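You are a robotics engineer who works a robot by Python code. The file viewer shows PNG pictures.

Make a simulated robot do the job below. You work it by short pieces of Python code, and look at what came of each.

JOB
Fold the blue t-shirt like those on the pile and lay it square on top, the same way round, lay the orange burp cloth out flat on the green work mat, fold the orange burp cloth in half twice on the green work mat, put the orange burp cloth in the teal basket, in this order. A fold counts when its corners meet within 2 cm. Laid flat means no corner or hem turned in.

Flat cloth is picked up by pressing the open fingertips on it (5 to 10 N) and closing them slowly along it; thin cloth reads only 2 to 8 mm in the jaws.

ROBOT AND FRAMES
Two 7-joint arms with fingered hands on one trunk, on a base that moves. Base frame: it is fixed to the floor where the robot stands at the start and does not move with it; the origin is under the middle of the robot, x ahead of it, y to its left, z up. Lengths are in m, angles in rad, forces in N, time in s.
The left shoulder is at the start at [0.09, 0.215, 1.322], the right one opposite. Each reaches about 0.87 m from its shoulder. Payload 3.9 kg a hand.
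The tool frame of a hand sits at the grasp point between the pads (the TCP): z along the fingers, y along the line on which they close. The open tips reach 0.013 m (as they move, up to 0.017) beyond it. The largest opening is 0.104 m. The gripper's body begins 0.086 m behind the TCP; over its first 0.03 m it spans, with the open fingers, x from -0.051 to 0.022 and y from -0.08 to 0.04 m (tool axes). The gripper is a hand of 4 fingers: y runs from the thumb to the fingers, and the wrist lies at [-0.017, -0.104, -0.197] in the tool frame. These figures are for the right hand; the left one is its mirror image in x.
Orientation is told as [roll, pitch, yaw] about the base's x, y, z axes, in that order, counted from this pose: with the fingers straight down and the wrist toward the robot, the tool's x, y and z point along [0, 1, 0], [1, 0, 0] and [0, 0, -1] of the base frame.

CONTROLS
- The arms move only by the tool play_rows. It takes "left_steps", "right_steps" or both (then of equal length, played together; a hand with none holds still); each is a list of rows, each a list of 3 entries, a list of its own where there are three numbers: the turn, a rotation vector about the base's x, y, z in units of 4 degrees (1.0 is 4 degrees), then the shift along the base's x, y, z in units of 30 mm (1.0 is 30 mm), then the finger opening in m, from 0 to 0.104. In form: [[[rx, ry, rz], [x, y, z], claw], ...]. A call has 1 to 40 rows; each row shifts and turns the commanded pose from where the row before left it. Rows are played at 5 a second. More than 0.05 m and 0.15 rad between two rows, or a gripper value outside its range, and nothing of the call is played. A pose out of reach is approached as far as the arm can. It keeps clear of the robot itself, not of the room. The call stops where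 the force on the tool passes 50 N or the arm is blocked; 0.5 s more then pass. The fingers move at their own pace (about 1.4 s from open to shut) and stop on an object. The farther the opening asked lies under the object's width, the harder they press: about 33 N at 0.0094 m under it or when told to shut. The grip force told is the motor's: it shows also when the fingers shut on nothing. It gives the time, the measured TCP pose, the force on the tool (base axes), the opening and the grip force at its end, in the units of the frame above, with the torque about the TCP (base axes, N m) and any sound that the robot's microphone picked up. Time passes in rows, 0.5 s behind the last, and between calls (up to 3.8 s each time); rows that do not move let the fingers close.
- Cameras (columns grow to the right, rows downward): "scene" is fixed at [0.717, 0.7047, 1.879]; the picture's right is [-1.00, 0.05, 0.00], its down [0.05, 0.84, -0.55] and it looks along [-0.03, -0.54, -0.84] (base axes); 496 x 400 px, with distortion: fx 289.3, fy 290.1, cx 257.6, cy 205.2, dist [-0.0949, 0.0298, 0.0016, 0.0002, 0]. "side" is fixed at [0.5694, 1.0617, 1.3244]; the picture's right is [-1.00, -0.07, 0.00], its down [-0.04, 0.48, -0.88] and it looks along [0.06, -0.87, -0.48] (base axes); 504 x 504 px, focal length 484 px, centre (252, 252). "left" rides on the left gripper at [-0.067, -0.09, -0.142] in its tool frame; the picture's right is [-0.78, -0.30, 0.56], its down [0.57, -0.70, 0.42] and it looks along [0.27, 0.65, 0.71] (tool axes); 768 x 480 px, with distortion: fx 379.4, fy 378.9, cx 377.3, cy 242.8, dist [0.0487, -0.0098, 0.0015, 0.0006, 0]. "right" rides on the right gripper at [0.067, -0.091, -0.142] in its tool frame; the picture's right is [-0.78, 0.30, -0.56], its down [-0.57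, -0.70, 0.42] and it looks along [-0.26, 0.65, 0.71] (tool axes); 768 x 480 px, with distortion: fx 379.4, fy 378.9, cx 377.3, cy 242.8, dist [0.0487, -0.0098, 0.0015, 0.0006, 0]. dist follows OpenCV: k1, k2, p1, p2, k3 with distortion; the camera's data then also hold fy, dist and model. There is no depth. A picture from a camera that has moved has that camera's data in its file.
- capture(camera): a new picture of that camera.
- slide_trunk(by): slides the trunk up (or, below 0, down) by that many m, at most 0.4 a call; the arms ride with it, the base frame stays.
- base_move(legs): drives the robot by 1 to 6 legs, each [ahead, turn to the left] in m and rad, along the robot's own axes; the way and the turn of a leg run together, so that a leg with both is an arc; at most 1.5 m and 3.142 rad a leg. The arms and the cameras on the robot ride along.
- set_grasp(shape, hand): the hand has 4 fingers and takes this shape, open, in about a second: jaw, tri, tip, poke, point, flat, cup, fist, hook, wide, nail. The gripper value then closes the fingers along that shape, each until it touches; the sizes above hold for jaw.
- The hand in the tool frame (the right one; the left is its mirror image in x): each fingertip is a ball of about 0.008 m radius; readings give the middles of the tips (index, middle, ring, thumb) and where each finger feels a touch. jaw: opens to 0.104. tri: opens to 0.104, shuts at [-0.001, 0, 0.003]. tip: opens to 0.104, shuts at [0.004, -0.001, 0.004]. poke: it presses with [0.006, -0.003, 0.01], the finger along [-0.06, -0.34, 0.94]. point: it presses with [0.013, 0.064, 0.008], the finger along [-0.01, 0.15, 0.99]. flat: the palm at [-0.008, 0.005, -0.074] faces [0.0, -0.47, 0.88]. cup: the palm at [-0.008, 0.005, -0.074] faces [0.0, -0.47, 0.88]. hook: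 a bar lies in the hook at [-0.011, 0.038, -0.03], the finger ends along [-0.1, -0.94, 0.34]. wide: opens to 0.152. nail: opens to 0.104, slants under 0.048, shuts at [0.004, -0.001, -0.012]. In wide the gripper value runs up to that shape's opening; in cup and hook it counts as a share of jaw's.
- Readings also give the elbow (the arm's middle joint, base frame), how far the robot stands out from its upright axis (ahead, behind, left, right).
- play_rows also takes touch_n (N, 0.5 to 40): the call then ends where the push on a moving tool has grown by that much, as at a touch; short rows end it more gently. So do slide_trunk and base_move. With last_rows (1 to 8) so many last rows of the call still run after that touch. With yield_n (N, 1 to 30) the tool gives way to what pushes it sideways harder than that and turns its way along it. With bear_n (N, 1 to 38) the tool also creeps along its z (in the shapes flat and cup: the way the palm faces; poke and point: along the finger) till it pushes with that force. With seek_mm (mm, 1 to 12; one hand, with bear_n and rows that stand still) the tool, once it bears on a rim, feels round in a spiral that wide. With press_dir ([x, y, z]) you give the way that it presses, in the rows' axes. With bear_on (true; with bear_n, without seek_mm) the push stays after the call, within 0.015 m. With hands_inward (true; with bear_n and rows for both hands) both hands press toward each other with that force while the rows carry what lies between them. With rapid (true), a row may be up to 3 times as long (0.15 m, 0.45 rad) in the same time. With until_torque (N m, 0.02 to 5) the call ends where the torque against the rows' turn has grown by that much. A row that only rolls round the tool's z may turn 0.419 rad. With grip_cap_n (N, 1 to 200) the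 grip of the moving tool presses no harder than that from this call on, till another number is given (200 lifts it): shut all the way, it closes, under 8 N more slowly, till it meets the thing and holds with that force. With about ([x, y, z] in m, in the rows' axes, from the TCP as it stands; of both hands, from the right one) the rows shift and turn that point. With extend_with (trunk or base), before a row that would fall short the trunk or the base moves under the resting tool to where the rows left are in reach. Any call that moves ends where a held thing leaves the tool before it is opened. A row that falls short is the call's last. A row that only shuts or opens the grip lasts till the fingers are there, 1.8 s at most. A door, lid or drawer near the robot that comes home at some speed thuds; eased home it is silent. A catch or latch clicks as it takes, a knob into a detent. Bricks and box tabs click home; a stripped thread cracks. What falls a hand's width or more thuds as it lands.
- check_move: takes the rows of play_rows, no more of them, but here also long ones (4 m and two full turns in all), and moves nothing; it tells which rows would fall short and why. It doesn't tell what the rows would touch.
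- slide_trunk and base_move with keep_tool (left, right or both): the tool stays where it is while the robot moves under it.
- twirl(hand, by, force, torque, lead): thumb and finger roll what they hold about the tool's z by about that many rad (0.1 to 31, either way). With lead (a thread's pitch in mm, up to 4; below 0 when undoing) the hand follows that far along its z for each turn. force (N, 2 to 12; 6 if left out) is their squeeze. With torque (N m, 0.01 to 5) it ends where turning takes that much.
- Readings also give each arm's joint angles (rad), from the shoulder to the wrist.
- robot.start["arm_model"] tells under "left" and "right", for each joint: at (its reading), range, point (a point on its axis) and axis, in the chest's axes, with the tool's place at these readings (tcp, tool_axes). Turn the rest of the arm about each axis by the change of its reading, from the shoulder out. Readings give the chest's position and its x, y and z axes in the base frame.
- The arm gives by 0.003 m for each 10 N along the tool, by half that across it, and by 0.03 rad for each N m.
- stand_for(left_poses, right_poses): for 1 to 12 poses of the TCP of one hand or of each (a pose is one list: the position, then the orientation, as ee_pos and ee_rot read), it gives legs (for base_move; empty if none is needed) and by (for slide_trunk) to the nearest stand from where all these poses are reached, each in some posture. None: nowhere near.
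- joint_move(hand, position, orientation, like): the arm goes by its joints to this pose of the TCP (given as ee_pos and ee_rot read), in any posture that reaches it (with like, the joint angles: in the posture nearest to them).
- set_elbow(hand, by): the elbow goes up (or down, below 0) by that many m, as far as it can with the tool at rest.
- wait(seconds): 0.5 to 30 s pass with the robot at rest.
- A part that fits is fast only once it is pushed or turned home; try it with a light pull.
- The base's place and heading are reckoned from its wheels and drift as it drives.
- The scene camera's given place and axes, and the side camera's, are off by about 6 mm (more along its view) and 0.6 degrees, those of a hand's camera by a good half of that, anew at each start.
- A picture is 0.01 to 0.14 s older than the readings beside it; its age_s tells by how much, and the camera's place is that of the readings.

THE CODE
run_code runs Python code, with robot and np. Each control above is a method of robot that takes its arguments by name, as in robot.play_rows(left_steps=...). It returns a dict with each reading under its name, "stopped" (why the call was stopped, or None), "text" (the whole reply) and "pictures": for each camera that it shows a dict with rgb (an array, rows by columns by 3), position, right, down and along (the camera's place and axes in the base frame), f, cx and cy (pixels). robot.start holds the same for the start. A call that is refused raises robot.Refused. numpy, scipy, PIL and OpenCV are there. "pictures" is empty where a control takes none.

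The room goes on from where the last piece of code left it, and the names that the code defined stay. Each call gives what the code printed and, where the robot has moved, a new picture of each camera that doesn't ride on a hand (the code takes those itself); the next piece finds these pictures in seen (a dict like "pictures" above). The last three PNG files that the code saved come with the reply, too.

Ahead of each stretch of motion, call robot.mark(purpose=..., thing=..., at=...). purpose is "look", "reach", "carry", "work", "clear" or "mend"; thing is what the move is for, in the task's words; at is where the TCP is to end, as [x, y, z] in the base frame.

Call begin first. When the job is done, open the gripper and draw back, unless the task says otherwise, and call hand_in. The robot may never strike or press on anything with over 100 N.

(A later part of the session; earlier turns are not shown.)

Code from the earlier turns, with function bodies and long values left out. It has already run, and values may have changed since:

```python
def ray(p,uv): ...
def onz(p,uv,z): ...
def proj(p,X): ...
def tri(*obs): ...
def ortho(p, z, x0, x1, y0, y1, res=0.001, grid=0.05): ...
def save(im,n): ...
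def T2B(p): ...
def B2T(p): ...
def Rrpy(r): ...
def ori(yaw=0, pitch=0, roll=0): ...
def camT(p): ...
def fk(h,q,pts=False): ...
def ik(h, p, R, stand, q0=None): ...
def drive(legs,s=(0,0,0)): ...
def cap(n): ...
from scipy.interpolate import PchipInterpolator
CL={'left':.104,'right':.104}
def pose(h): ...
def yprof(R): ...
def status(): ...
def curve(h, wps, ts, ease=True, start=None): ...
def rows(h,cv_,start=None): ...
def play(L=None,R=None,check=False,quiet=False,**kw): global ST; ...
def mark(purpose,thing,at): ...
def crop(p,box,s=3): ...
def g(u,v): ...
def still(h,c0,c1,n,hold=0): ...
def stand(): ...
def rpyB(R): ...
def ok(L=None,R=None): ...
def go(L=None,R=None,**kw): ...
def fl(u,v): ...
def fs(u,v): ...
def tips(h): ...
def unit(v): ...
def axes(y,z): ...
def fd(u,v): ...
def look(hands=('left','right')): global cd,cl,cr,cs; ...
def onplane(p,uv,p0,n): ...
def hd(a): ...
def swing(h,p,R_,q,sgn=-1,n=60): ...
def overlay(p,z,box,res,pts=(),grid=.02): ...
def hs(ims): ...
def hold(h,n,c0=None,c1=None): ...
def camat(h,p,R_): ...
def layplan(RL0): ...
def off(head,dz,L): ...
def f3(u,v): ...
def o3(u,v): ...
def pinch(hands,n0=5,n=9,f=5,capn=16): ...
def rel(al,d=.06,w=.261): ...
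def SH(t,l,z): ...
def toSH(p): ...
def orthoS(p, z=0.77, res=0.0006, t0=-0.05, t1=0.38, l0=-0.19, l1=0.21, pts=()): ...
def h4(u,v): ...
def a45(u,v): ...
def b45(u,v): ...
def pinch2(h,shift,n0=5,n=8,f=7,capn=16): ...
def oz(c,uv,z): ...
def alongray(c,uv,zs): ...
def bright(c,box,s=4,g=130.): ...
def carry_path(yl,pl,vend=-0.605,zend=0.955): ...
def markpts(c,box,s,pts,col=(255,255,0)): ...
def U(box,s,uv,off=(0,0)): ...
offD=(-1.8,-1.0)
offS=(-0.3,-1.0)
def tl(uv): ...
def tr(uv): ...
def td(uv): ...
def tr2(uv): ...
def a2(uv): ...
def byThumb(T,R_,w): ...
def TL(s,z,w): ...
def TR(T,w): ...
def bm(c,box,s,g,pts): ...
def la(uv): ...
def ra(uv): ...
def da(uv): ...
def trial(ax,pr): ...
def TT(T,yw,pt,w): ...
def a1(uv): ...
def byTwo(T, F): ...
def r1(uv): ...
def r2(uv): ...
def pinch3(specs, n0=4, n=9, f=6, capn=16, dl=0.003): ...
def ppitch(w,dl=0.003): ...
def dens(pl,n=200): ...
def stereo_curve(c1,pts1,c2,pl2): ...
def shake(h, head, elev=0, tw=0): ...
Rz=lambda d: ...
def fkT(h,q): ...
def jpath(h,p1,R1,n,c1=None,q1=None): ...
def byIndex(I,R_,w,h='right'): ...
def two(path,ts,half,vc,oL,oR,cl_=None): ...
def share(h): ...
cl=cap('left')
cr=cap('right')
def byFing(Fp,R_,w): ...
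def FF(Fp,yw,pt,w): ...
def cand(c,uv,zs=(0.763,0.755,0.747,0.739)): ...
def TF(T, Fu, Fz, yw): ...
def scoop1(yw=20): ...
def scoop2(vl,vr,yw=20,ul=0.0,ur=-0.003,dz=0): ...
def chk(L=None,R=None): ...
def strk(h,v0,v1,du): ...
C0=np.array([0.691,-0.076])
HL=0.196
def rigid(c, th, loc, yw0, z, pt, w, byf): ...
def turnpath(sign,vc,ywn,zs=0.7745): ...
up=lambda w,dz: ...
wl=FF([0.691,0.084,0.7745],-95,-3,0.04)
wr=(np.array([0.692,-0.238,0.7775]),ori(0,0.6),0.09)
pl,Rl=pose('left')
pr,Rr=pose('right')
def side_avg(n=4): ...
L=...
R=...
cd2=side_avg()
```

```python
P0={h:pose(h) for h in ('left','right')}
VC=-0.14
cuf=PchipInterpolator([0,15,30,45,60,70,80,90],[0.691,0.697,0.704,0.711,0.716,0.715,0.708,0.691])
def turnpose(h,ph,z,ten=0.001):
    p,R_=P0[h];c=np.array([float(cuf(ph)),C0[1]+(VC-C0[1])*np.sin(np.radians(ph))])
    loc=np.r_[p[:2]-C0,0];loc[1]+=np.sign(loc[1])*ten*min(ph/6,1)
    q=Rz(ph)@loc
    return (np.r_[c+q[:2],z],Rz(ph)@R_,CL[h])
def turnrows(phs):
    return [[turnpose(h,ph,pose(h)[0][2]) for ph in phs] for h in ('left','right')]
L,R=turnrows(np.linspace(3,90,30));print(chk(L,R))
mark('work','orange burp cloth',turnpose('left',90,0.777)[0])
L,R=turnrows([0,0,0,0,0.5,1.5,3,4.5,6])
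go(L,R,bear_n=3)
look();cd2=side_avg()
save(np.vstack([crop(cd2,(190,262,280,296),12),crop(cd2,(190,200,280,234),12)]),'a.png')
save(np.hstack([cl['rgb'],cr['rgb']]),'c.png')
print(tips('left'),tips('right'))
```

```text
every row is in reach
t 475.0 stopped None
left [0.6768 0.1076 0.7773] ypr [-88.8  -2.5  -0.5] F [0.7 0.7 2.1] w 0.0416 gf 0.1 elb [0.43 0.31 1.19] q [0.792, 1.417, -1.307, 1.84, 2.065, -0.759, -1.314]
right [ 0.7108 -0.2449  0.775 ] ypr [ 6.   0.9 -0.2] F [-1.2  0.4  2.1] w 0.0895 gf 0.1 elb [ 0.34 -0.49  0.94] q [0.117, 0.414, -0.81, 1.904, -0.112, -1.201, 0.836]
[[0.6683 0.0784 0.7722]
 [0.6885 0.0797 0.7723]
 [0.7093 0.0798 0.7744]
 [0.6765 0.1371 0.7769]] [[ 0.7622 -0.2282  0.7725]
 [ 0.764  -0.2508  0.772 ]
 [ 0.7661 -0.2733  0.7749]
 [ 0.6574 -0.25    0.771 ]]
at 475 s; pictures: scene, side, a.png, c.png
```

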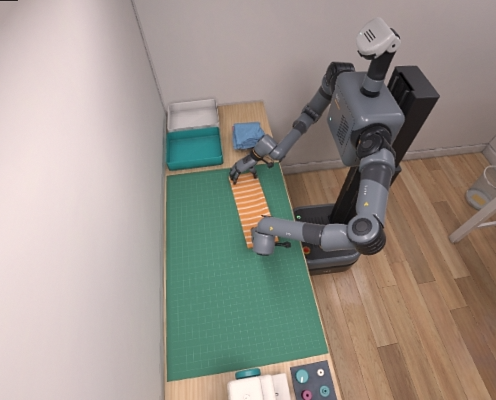

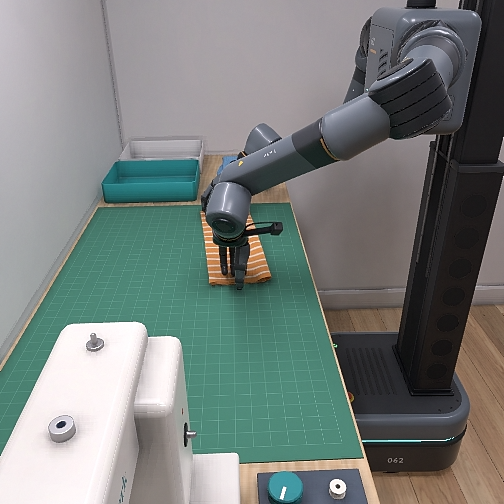

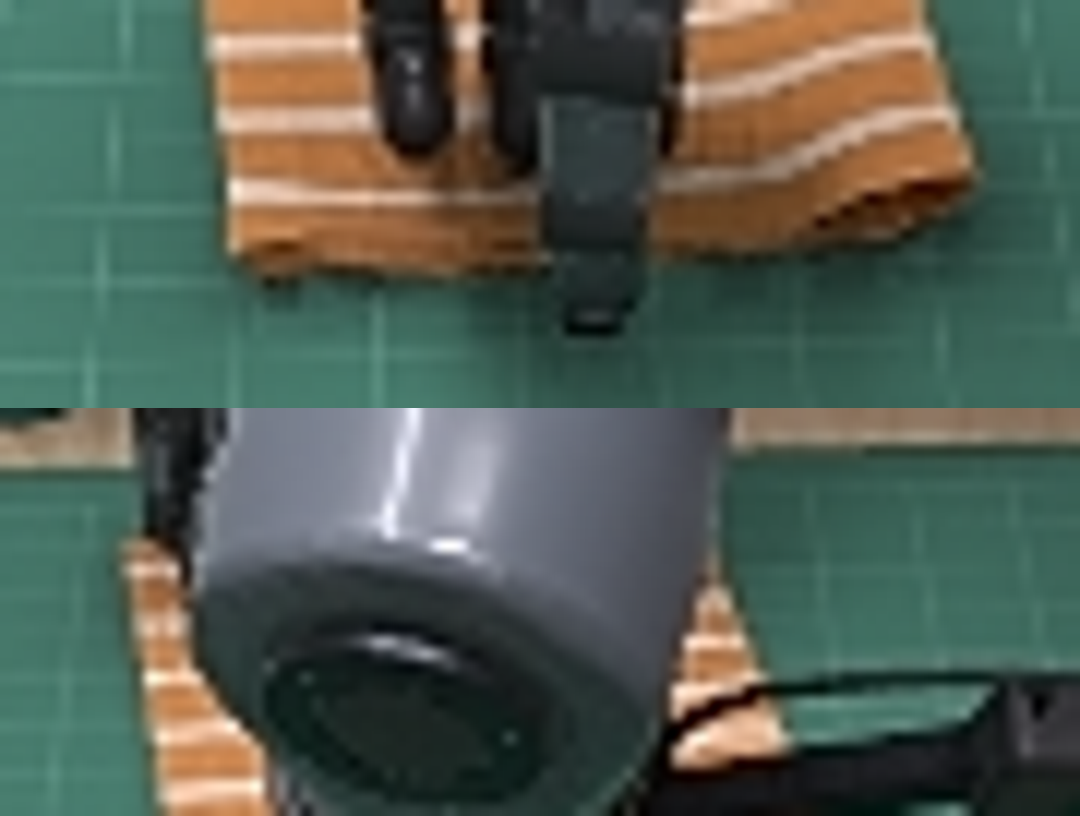

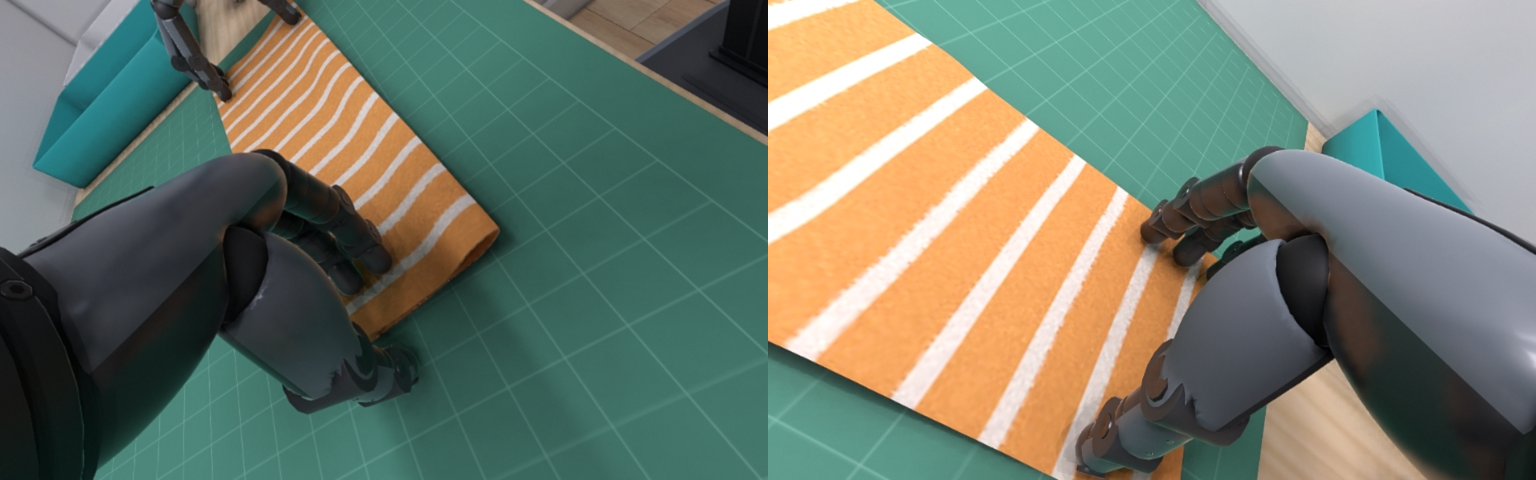

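```python
s=np.linspace(0,1,17)[1:];phs=6+44*(0.6*s+0.4*s*s*(3-2*s))
L,R=turnrows(phs)
go(L,R,bear_n=3)
look();cd2=side_avg()
save(crop(cd2,(150,195,320,300),7),'a.png')
save(np.hstack([cl['rgb'],cr['rgb']]),'c.png')
print(tips('left'),tips('right'))
```

```text
t 479.0 stopped None
left [ 0.5701 -0.0001  0.7767] ypr [-44.5  -2.8   0. ] F [1.1 1.6 1.8] w 0.0416 gf 0.1 elb [0.34 0.33 1.14] q [0.105, 1.414, -1.098, 2.363, 0.206, -0.569, 0.74]
right [ 0.8386 -0.23    0.7755] ypr [49.7  0.4 -0.3] F [-0.9  0.5  1.9] w 0.0882 gf 0.1 elb [ 0.48 -0.5   1.01] q [0.642, 0.503, -0.843, 1.433, 0.883, -0.876, -0.131]
[[ 0.5838 -0.026   0.7715]
 [ 0.5979 -0.0118  0.7716]
 [ 0.6127  0.0028  0.7739]
 [ 0.5493  0.0209  0.7764]] [[ 0.8642 -0.1825  0.7725]
 [ 0.882  -0.1963  0.7741]
 [ 0.8981 -0.2123  0.775 ]
 [ 0.8035 -0.2706  0.772 ]]
at 479 s; pictures: scene, side, a.png, c.png
```

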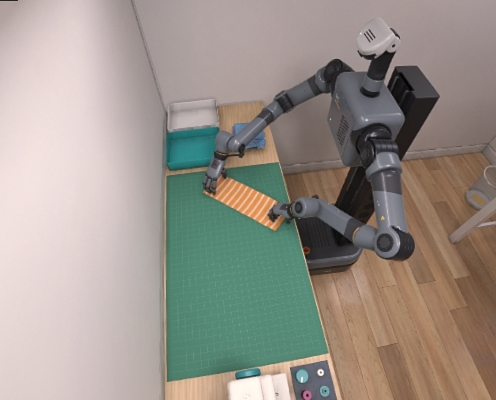

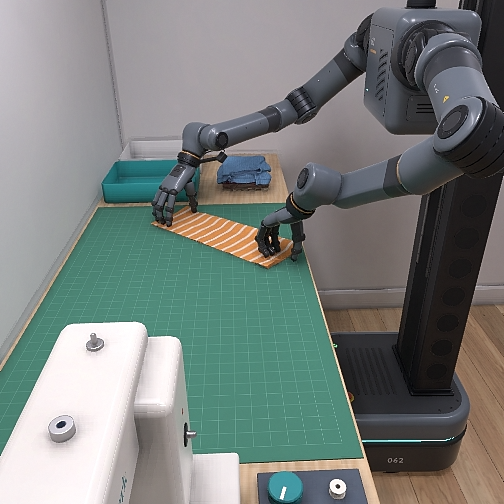

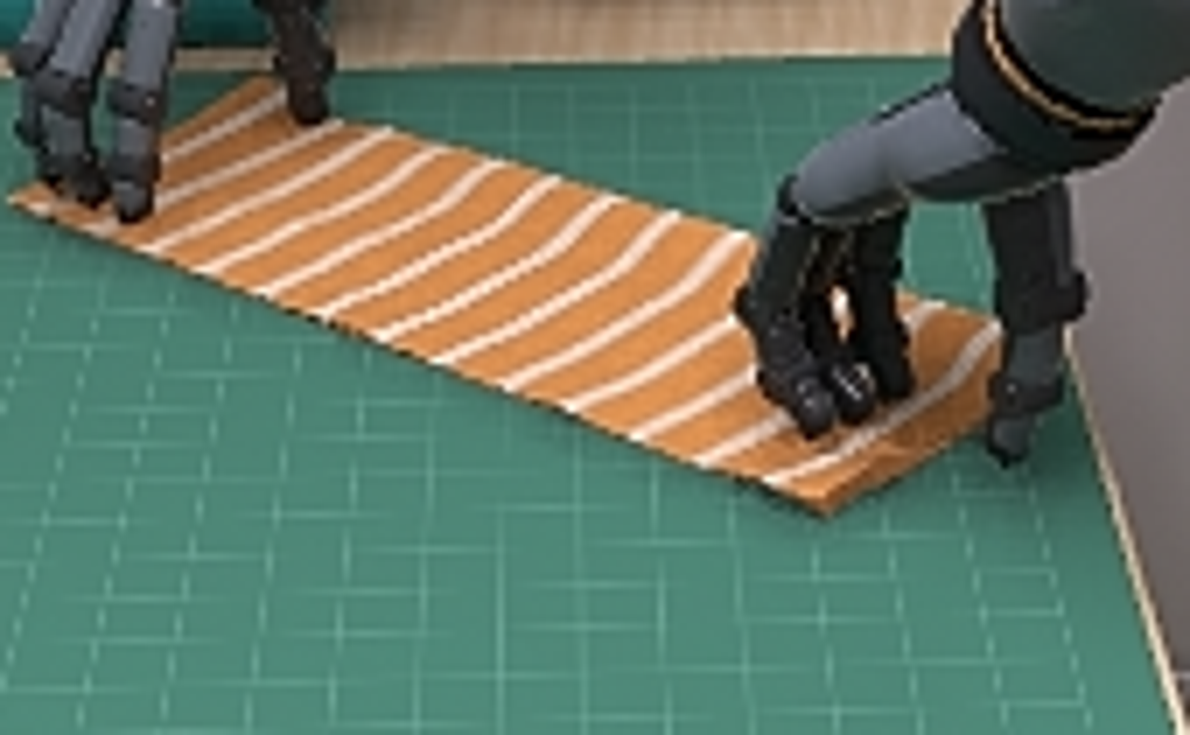

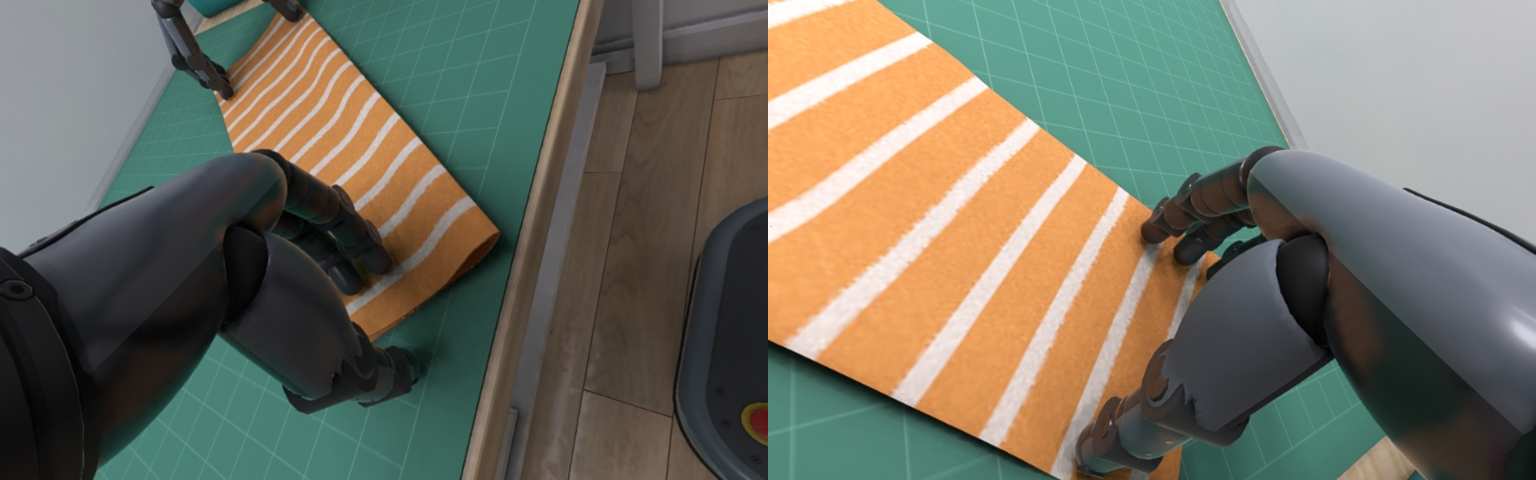

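```python
s=np.linspace(0,1,16)[1:];phs=50+40*(0.6*s+0.4*s*s*(3-2*s))
L,R=turnrows(phs)
go(L,R,bear_n=3)
look();cd2=side_avg()
save(crop(cd2,(150,195,320,300),7),'a.png')
save(np.hstack([cl['rgb'],cr['rgb']]),'c.png')
save(overlay(cl,0.766,(0.46,0.66,-0.26,-0.04),0.0003,pts=tips('left')),'b.png')
print(tips('left'),tips('right'))
```

```text
t 482.6 stopped None
left [ 0.5013 -0.1361  0.7776] ypr [-4.5 -2.3  0.1] F [2.5 0.4 3.3] w 0.0402 gf 0.0 elb [0.26 0.2  0.96] q [-0.152, 0.632, -1.248, 2.267, -0.522, -1.415, 1.255]
right [ 0.8549 -0.14    0.7756] ypr [89.8  0.7 -0.5] F [ 0.9 -0.7  3.3] w 0.0883 gf 0.0 elb [ 0.56 -0.36  1.08] q [1.054, 0.119, -0.824, 0.656, 1.471, -1.093, -1.194]
[[ 0.5286 -0.1472  0.7725]
 [ 0.5303 -0.1273  0.7728]
 [ 0.5322 -0.1066  0.7751]
 [ 0.4719 -0.1335  0.7771]] [[ 0.8429 -0.0879  0.7722]
 [ 0.866  -0.087   0.7727]
 [ 0.889  -0.0881  0.7754]
 [ 0.8542 -0.1936  0.7719]]
at 483 s; pictures: scene, side, a.png, c.png, b.png
```

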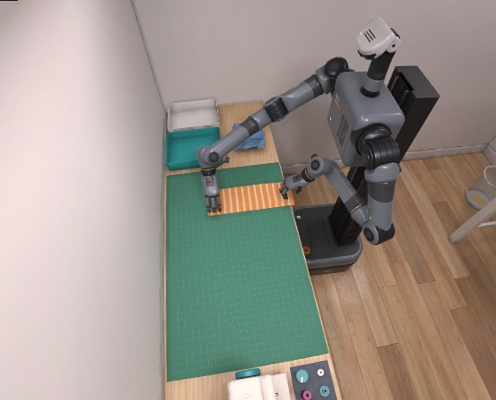

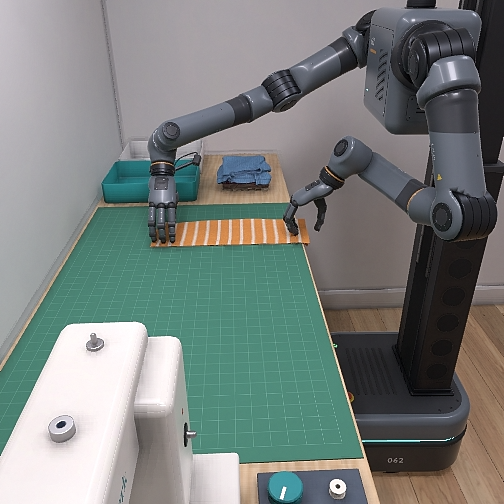

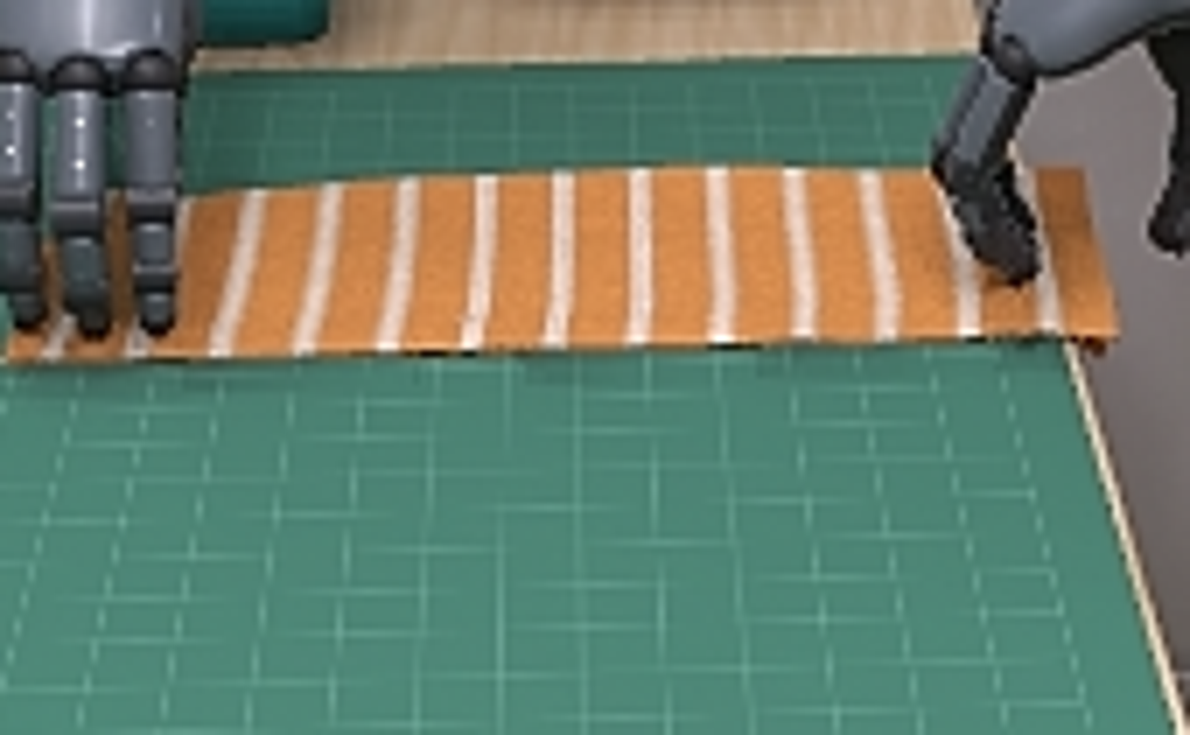

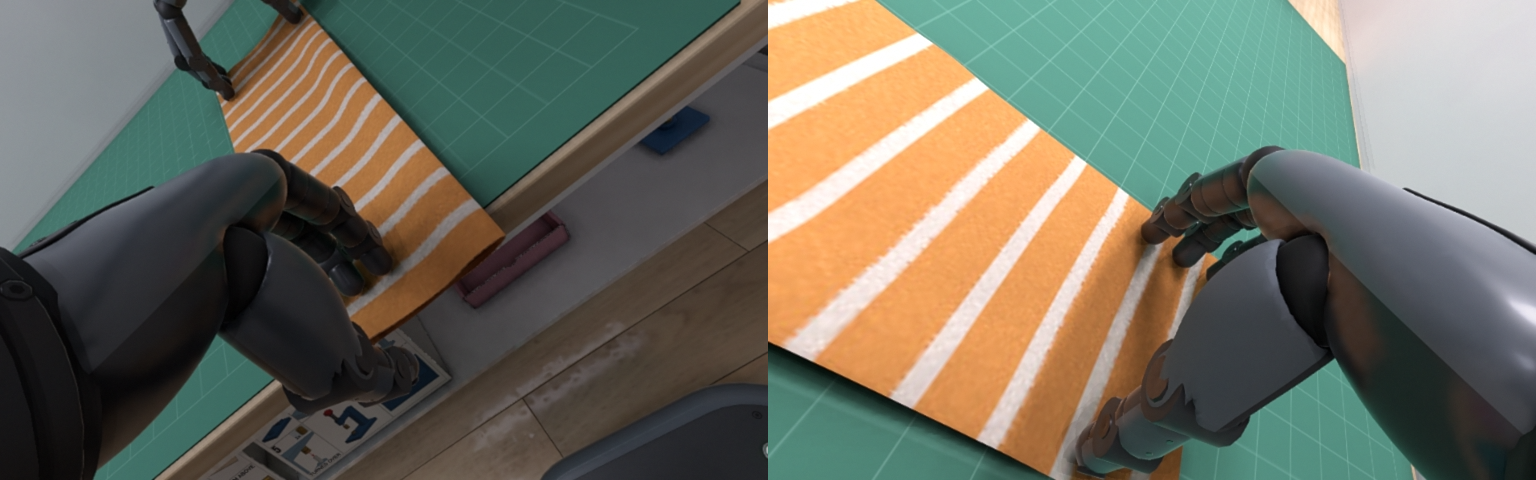

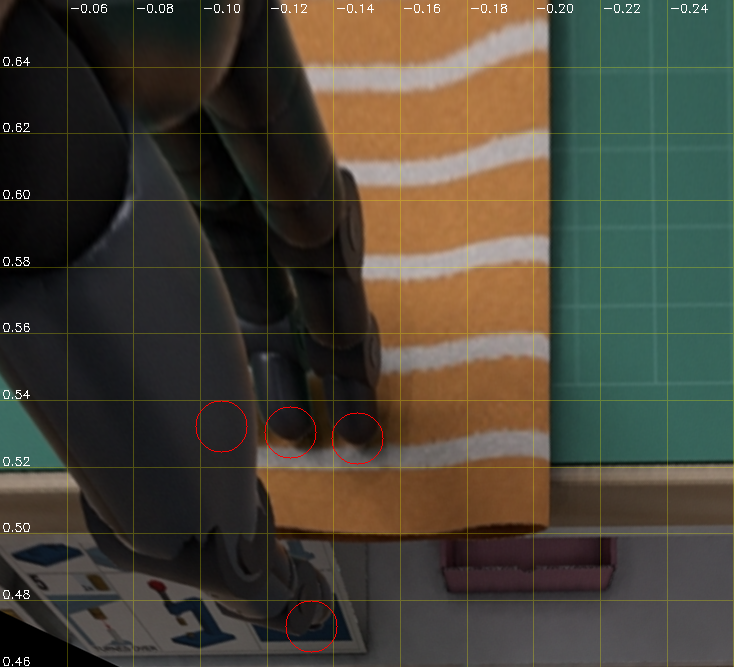

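```python
cd2=side_avg(8)
save(hs([crop(cd2,(285,212,320,252),20),crop(cd2,(140,212,175,252),20)]),'a.png')
print(offD, offS)
for uv in [(285+ (1118/7+150-285), 195+335/7),(150+1100/7,195+352/7),(150+1085/7,195+170/7),(150+5/7,195+362/7)]:
    print(uv, oz(cd2,np.array(uv)-0.5,0.766), onplane(cd2,np.array([uv])-0.5,np.array([0,-0.069,0]),np.array([0,1.,0])))
print(proj(cd2,tips('left')),proj(cd2,tips('right')))
def sc_start(h,v,yw,du=0.0): return TF([0.497+du,v,0.732],0.530+du,0.7735,yw)
for yw in (20,25,30):
    vl,vr=-0.090,-0.185
    L=[up(sc_start('left',vl,-yw),0.02),sc_start('left',vl,-yw)];R=[up(sc_start('right',vr,yw),0.02),sc_start('right',vr,yw)]
    print(yprof(L[1][1]),L[1][2])
    for (u,z),pt,ro,k in [((0.513,0.768),50,0,1),((0.53,0.81),35,4,1),((0.60,0.89),10,12,0.9),((0.72,0.91),-10,20,0.7),((0.82,0.84),-20,22,0.5),((0.855,0.79),-25,22,0.5)]:
        L.append((np.array([u,vl,z]),ori(-yw*k,pt,-ro),0));R.append((np.array([u,vr,z]),ori(yw*k,pt,ro),0))
    print(yw,chk(L,R))
    for l in L: print((l[1]@np.array([-0.067,-0.09,-0.142])+l[0]).round(3),(l[1]@np.array([0.017,-0.104,-0.197])+l[0]).round(3),l[1][:,1].round(2))
```

```text
(-1.8, -1.0) (-0.3, -1.0)
(309.7142857142857, 242.85714285714286) [ 0.5006 -0.0679  0.766 ] [[ 0.5004 -0.069   0.7654]]
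(307.1428571428571, 245.28571428571428) [ 0.5087 -0.0553  0.766 ] [[ 0.5065 -0.069   0.7587]]
(305.0, 219.28571428571428) [ 0.4941 -0.2073  0.766 ] [[ 0.5156 -0.069   0.8303]]
(150.71428571428572, 246.71428571428572) [ 0.8933 -0.0613  0.766 ] [[ 0.8948 -0.069   0.7619]]
[[294.5177 226.3425]
 [294.7358 229.6189]
 [294.9327 232.391 ]
 [316.9017 226.7128]] [[171.787  238.688 ]
 [162.4308 238.8254]
 [153.1293 237.8148]
 [171.9082 220.9309]]
[-20.   51.3   0. ] 0.038364644272994415
20 right hand would fall short: row 5, 6, 7, 8 (row 5: joint 4, 5 at its end (1 is at the shoulder); short by 0.056 m and 0.244 rad; another posture of the arm reaches the last pose; with extend_with the robot looks for a place from which the rows are in reach)
[ 0.332 -0.101  0.793] [ 0.312 -0.004  0.816] [ 0.59 -0.21  0.78]
[ 0.332 -0.101  0.773] [ 0.312 -0.004  0.796] [ 0.59 -0.21  0.78]
[ 0.334 -0.096  0.79 ] [0.314 0.    0.815] [ 0.6  -0.22  0.77]
[ 0.362 -0.09   0.878] [0.355 0.006 0.91 ] [ 0.77 -0.28  0.57]
[ 0.479 -0.089  1.025] [0.489 0.007 1.058] [ 0.94 -0.3   0.17]
[ 0.657 -0.089  1.08 ] [0.671 0.008 1.105] [ 0.96 -0.24 -0.17]
[ 0.788 -0.093  1.018] [0.799 0.005 1.041] [ 0.93 -0.16 -0.34]
[ 0.838 -0.096  0.97 ] [0.851 0.002 0.994] [ 0.89 -0.16 -0.42]
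[-25.   50.3   0. ] 0.03920910472111285
25 every row is in reach
[ 0.332 -0.087  0.796] [0.321 0.011 0.82 ] [ 0.58 -0.27  0.77]
[ 0.332 -0.087  0.776] [0.321 0.011 0.8  ] [ 0.58 -0.27  0.77]
[ 0.334 -0.08   0.79 ] [0.323 0.017 0.815] [ 0.58 -0.27  0.77]
[ 0.363 -0.075  0.878] [0.364 0.021 0.91 ] [ 0.74 -0.35  0.57]
[ 0.48  -0.079  1.025] [0.497 0.015 1.058] [ 0.91 -0.38  0.17]
[ 0.657 -0.085  1.08 ] [0.677 0.011 1.105] [ 0.94 -0.3  -0.17]
[ 0.788 -0.092  1.018] [0.803 0.006 1.041] [ 0.92 -0.2  -0.34]
[ 0.838 -0.095  0.97 ] [0.855 0.002 0.994] [ 0.88 -0.2  -0.42]
[-30.  49.  -0.] 0.04034048278103411
30 every row is in reach
[ 0.334 -0.073  0.8  ] [0.332 0.025 0.825] [ 0.57 -0.33  0.75]
[ 0.334 -0.073  0.78 ] [0.332 0.025 0.805] [ 0.57 -0.33  0.75]
[ 0.335 -0.065  0.79 ] [0.333 0.034 0.815] [ 0.56 -0.32  0.77]
[ 0.365 -0.06   0.878] [0.375 0.035 0.91 ] [ 0.71 -0.41  0.57]
[ 0.481 -0.07   1.025] [0.506 0.023 1.058] [ 0.88 -0.45  0.17]
[ 0.657 -0.081  1.08 ] [0.683 0.013 1.105] [ 0.92 -0.35 -0.17]
[ 0.788 -0.091  1.018] [0.807 0.006 1.041] [ 0.91 -0.24 -0.34]
[ 0.838 -0.095  0.97 ] [0.859 0.002 0.994] [ 0.88 -0.23 -0.42]
at 483 s; pictures: scene, side, a.png
```

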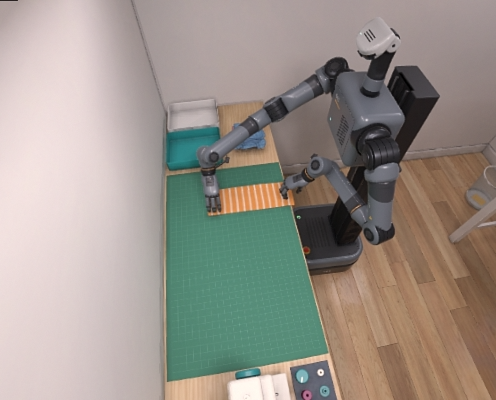

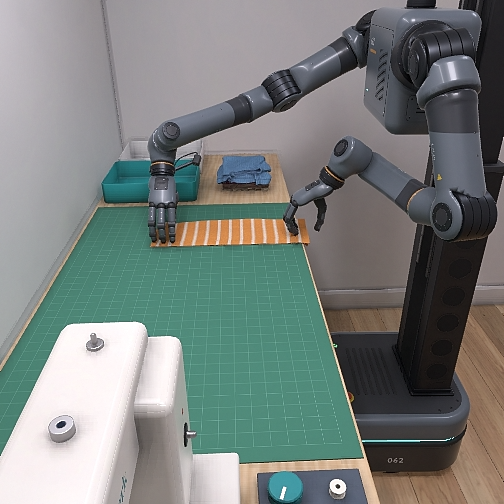

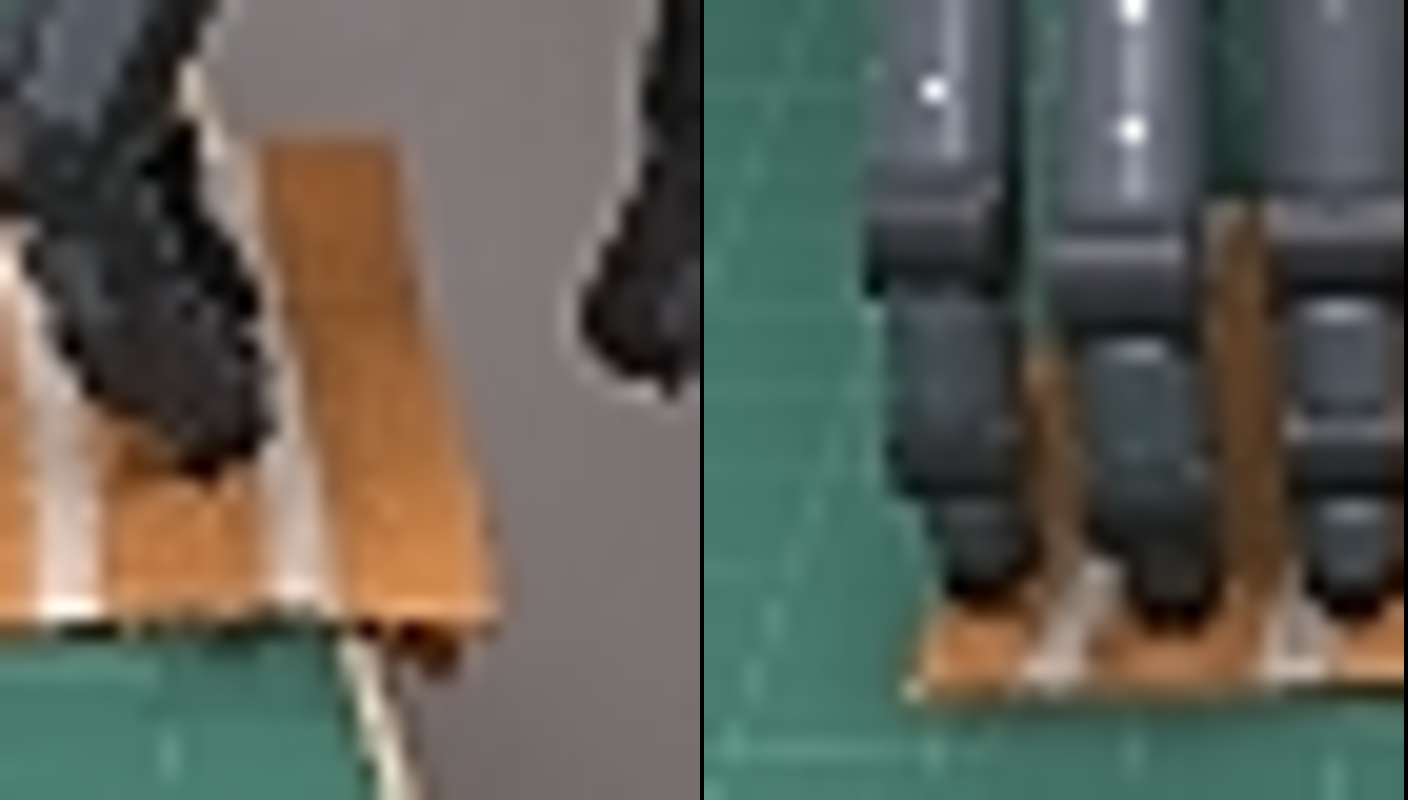

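```python
YW=26
def TFv(vF,Tu,Tz,Fu,Fz,yw): return TF([Tu,vF-(Fu-Tu)*np.tan(np.radians(yw)),Tz],Fu,Fz,yw)
vFl,vFr=-0.0925,-0.1835
sl=TFv(vFl,0.498,0.730,0.531,0.7735,-YW);sr=TFv(vFr,0.496,0.730,0.531,0.7735,YW)
pl,Rl=pose('left');pr,Rr=pose('right')
L=curve('left',[(pl+[0,0,0.014],Rl,0.045),FF([0.528,-0.100,0.792],-20,28,0.055),FF([0.529,vFl,0.786],-YW,46,0.048),sl],[3,11,17,21])
R=curve('right',[(pr+[-0.003,0,0.026],Rr,0.085),FF([0.62,-0.195,0.835],48,13,0.06),FF([0.527,vFr,0.802],29,34,0.056),sr],[2,11,17,21])
def digits(w): return w[0]+w[1]@np.array([0,-(w[2]/2+0.008),0.002]),w[0]+w[1]@np.array([0,(w[2]/2+0.008),0.004])
for l,r in zip(L,R): print(*[x.round(3) for x in digits(l)+digits(r)])
play(L,R,check=True)
```

```text
[ 0.473 -0.134  0.78 ] [ 0.53  -0.138  0.776] [ 0.854 -0.192  0.785] [ 0.854 -0.088  0.784]
[ 0.472 -0.134  0.787] [ 0.531 -0.138  0.783] [ 0.852 -0.19   0.799] [ 0.852 -0.089  0.798]
[ 0.471 -0.134  0.791] [ 0.532 -0.139  0.786] [ 0.842 -0.192  0.804] [ 0.844 -0.094  0.804]
[ 0.47  -0.132  0.79 ] [ 0.532 -0.137  0.786] [ 0.82  -0.198  0.809] [ 0.827 -0.103  0.81 ]
[ 0.469 -0.126  0.788] [ 0.532 -0.133  0.787] [ 0.789 -0.207  0.813] [ 0.802 -0.116  0.815]
[ 0.468 -0.118  0.784] [ 0.532 -0.127  0.788] [ 0.751 -0.218  0.815] [ 0.772 -0.131  0.82 ]
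[ 0.467 -0.109  0.78 ] [ 0.532 -0.12   0.789] [ 0.711 -0.229  0.817] [ 0.739 -0.147  0.825]
[ 0.467 -0.099  0.775] [ 0.531 -0.113  0.79 ] [ 0.669 -0.239  0.819] [ 0.704 -0.163  0.829]
[ 0.467 -0.09   0.77 ] [ 0.53  -0.107  0.791] [ 0.63  -0.247  0.82 ] [ 0.672 -0.178  0.832]
[ 0.467 -0.083  0.765] [ 0.529 -0.102  0.792] [ 0.596 -0.251  0.82 ] [ 0.643 -0.189  0.834]
[ 0.468 -0.078  0.76 ] [ 0.528 -0.1    0.792] [ 0.57 -0.25  0.82] [ 0.62  -0.195  0.835]
[ 0.47  -0.076  0.757] [ 0.527 -0.098  0.792] [ 0.548 -0.247  0.815] [ 0.6   -0.195  0.835]
[ 0.474 -0.075  0.754] [ 0.527 -0.097  0.791] [ 0.526 -0.241  0.807] [ 0.579 -0.194  0.831]
[ 0.477 -0.074  0.75 ] [ 0.527 -0.095  0.791] [ 0.506 -0.233  0.797] [ 0.559 -0.191  0.825]
[ 0.481 -0.073  0.747] [ 0.528 -0.094  0.79 ] [ 0.489 -0.226  0.785] [ 0.543 -0.187  0.817]
[ 0.485 -0.072  0.744] [ 0.528 -0.093  0.788] [ 0.478 -0.218  0.774] [ 0.531 -0.185  0.809]
[ 0.488 -0.072  0.741] [ 0.529 -0.092  0.786] [ 0.474 -0.213  0.763] [ 0.527 -0.184  0.802]
[ 0.491 -0.073  0.738] [ 0.53  -0.092  0.783] [ 0.478 -0.209  0.753] [ 0.527 -0.183  0.794]
[ 0.494 -0.075  0.734] [ 0.531 -0.092  0.779] [ 0.486 -0.205  0.741] [ 0.529 -0.183  0.785]
[ 0.497 -0.076  0.731] [ 0.531 -0.093  0.775] [ 0.492 -0.202  0.733] [ 0.531 -0.183  0.777]
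[ 0.498 -0.076  0.73 ] [ 0.531 -0.093  0.773] [ 0.496 -0.201  0.73 ] [ 0.531 -0.183  0.773]
left_steps 21 max step 0.0086697633239518 max turn 0.09811376574207445
right_steps 21 max step 0.040132314959245616 max turn 0.11136691778276106
every row is in reach
left fingertips at the last pose, as now bent (base frame): [[0.535, -0.043, 0.771], [0.542, -0.024, 0.771], [0.547, -0.004, 0.773], [0.503, -0.022, 0.728]]
right fingertips at the last pose, as now bent (base frame): [[0.555, -0.107, 0.79], [0.568, -0.126, 0.791], [0.577, -0.147, 0.792], [0.503, -0.154, 0.71]]
at 483 s; pictures: scene, side
```

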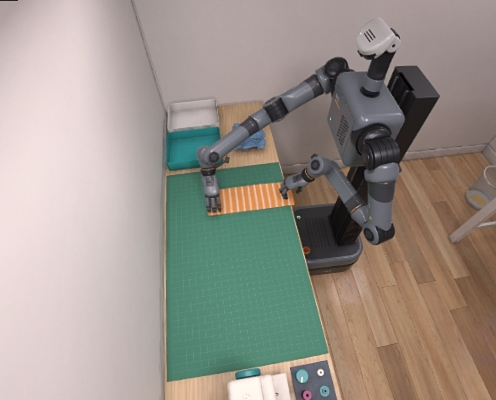

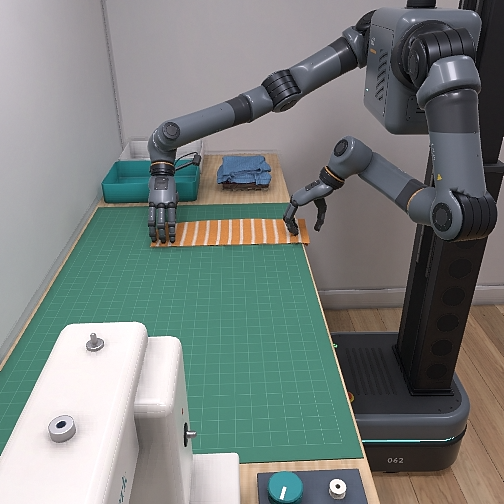

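```python
sl=TFv(vFl,0.498,0.731,0.531,0.7750,-YW);sr=TFv(vFr,0.496,0.731,0.531,0.7750,YW)
L=curve('left',[(pl+[0,0,0.014],Rl,0.045),FF([0.528,-0.100,0.792],-20,28,0.055),FF([0.529,vFl,0.787],-YW,46,0.048),sl],[3,11,17,21])
R=curve('right',[(pr+[-0.003,0,0.026],Rr,0.085),FF([0.62,-0.195,0.835],48,13,0.06),FF([0.527,vFr,0.803],29,34,0.056),sr],[2,11,17,21])
mark('reach','orange burp cloth',sr[0])
go(L,R)
look();cd2=side_avg(6)
save(crop(cd2,(140,195,340,275),6),'a.png')
save(np.hstack([cl['rgb'],cr['rgb']]),'c.png')
save(crop(cd2,(280,205,335,265),16),'b.png')
print(tips('left'),tips('right'))
```

```text
t 487.3 stopped None
left [ 0.5128 -0.0837  0.7527] ypr [-26.2  51.6  -0.1] F [-0.4 -0.2 -0.5] w 0.0416 gf 0.0 elb [0.28 0.28 1.03] q [-0.101, 0.986, -1.316, 1.744, -1.95, -1.077, 2.508]
right [ 0.5128 -0.1929  0.7541] ypr [25.8 49.9  0.1] F [0.7 0.8 0.7] w 0.043 gf 0.1 elb [ 0.06 -0.4   1.01] q [-0.874, 0.201, -0.695, 1.845, -0.182, 0.492, -0.138]
[[ 0.5273 -0.1007  0.7724]
 [ 0.5366 -0.0827  0.7728]
 [ 0.5437 -0.0631  0.7749]
 [ 0.4991 -0.0765  0.7274]] [[ 0.5289 -0.175   0.7734]
 [ 0.5371 -0.1927  0.7731]
 [ 0.5449 -0.2123  0.7761]
 [ 0.4978 -0.2009  0.7294]]
at 488 s; pictures: scene, side, a.png, c.png, b.png
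```

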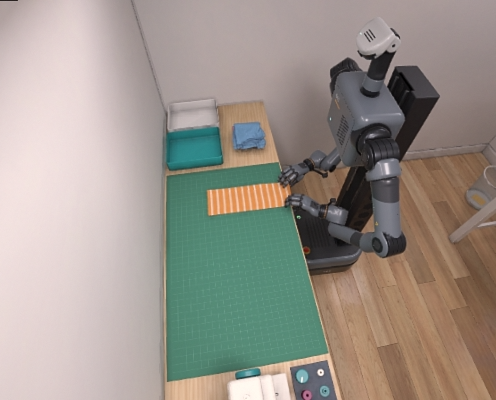

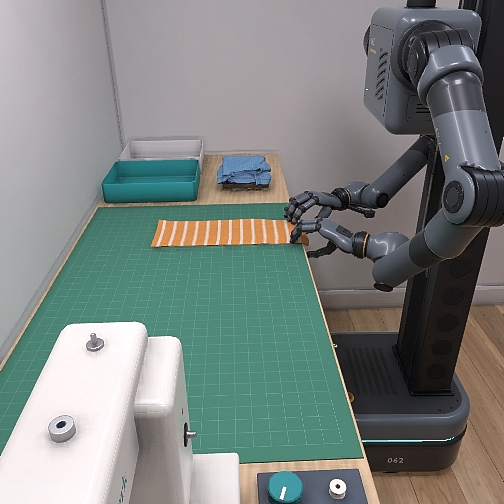

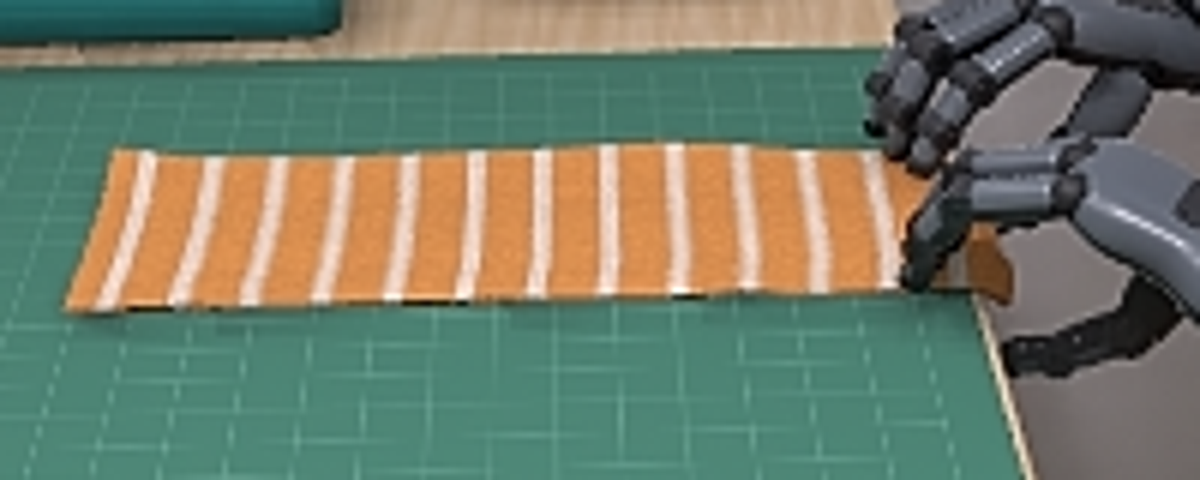

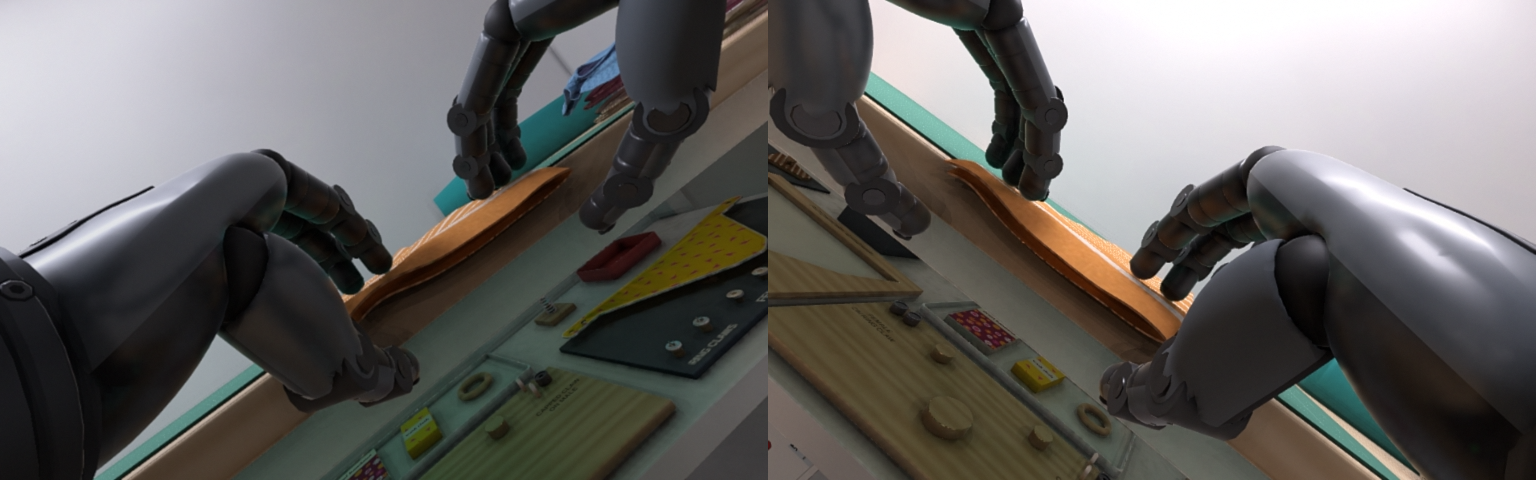

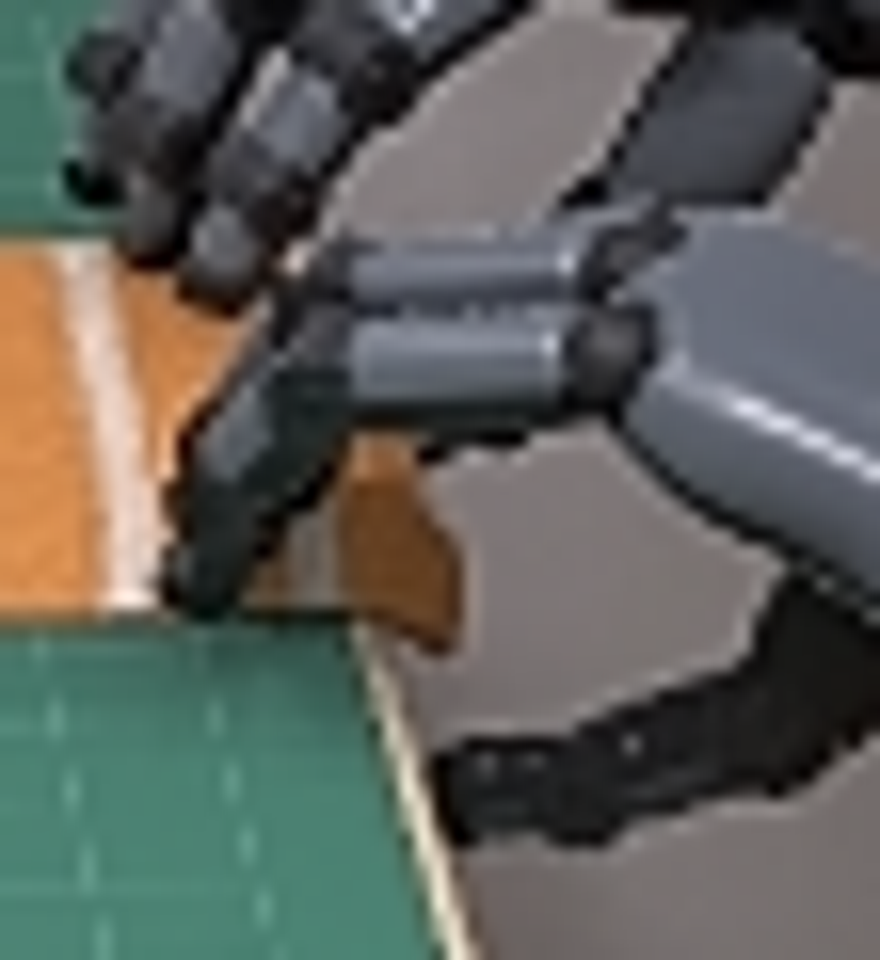

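```python
save(np.vstack([bright(cl,(320,140,640,340),4,170),]),'a.png')
save(bright(cr,(130,130,450,370),4,170),'b.png')
print(cl['position'],cr['position'])
```

```text
[ 0.3337 -0.0702  0.7706] [ 0.333  -0.2058  0.7751]
at 488 s; pictures: a.png, b.png
```

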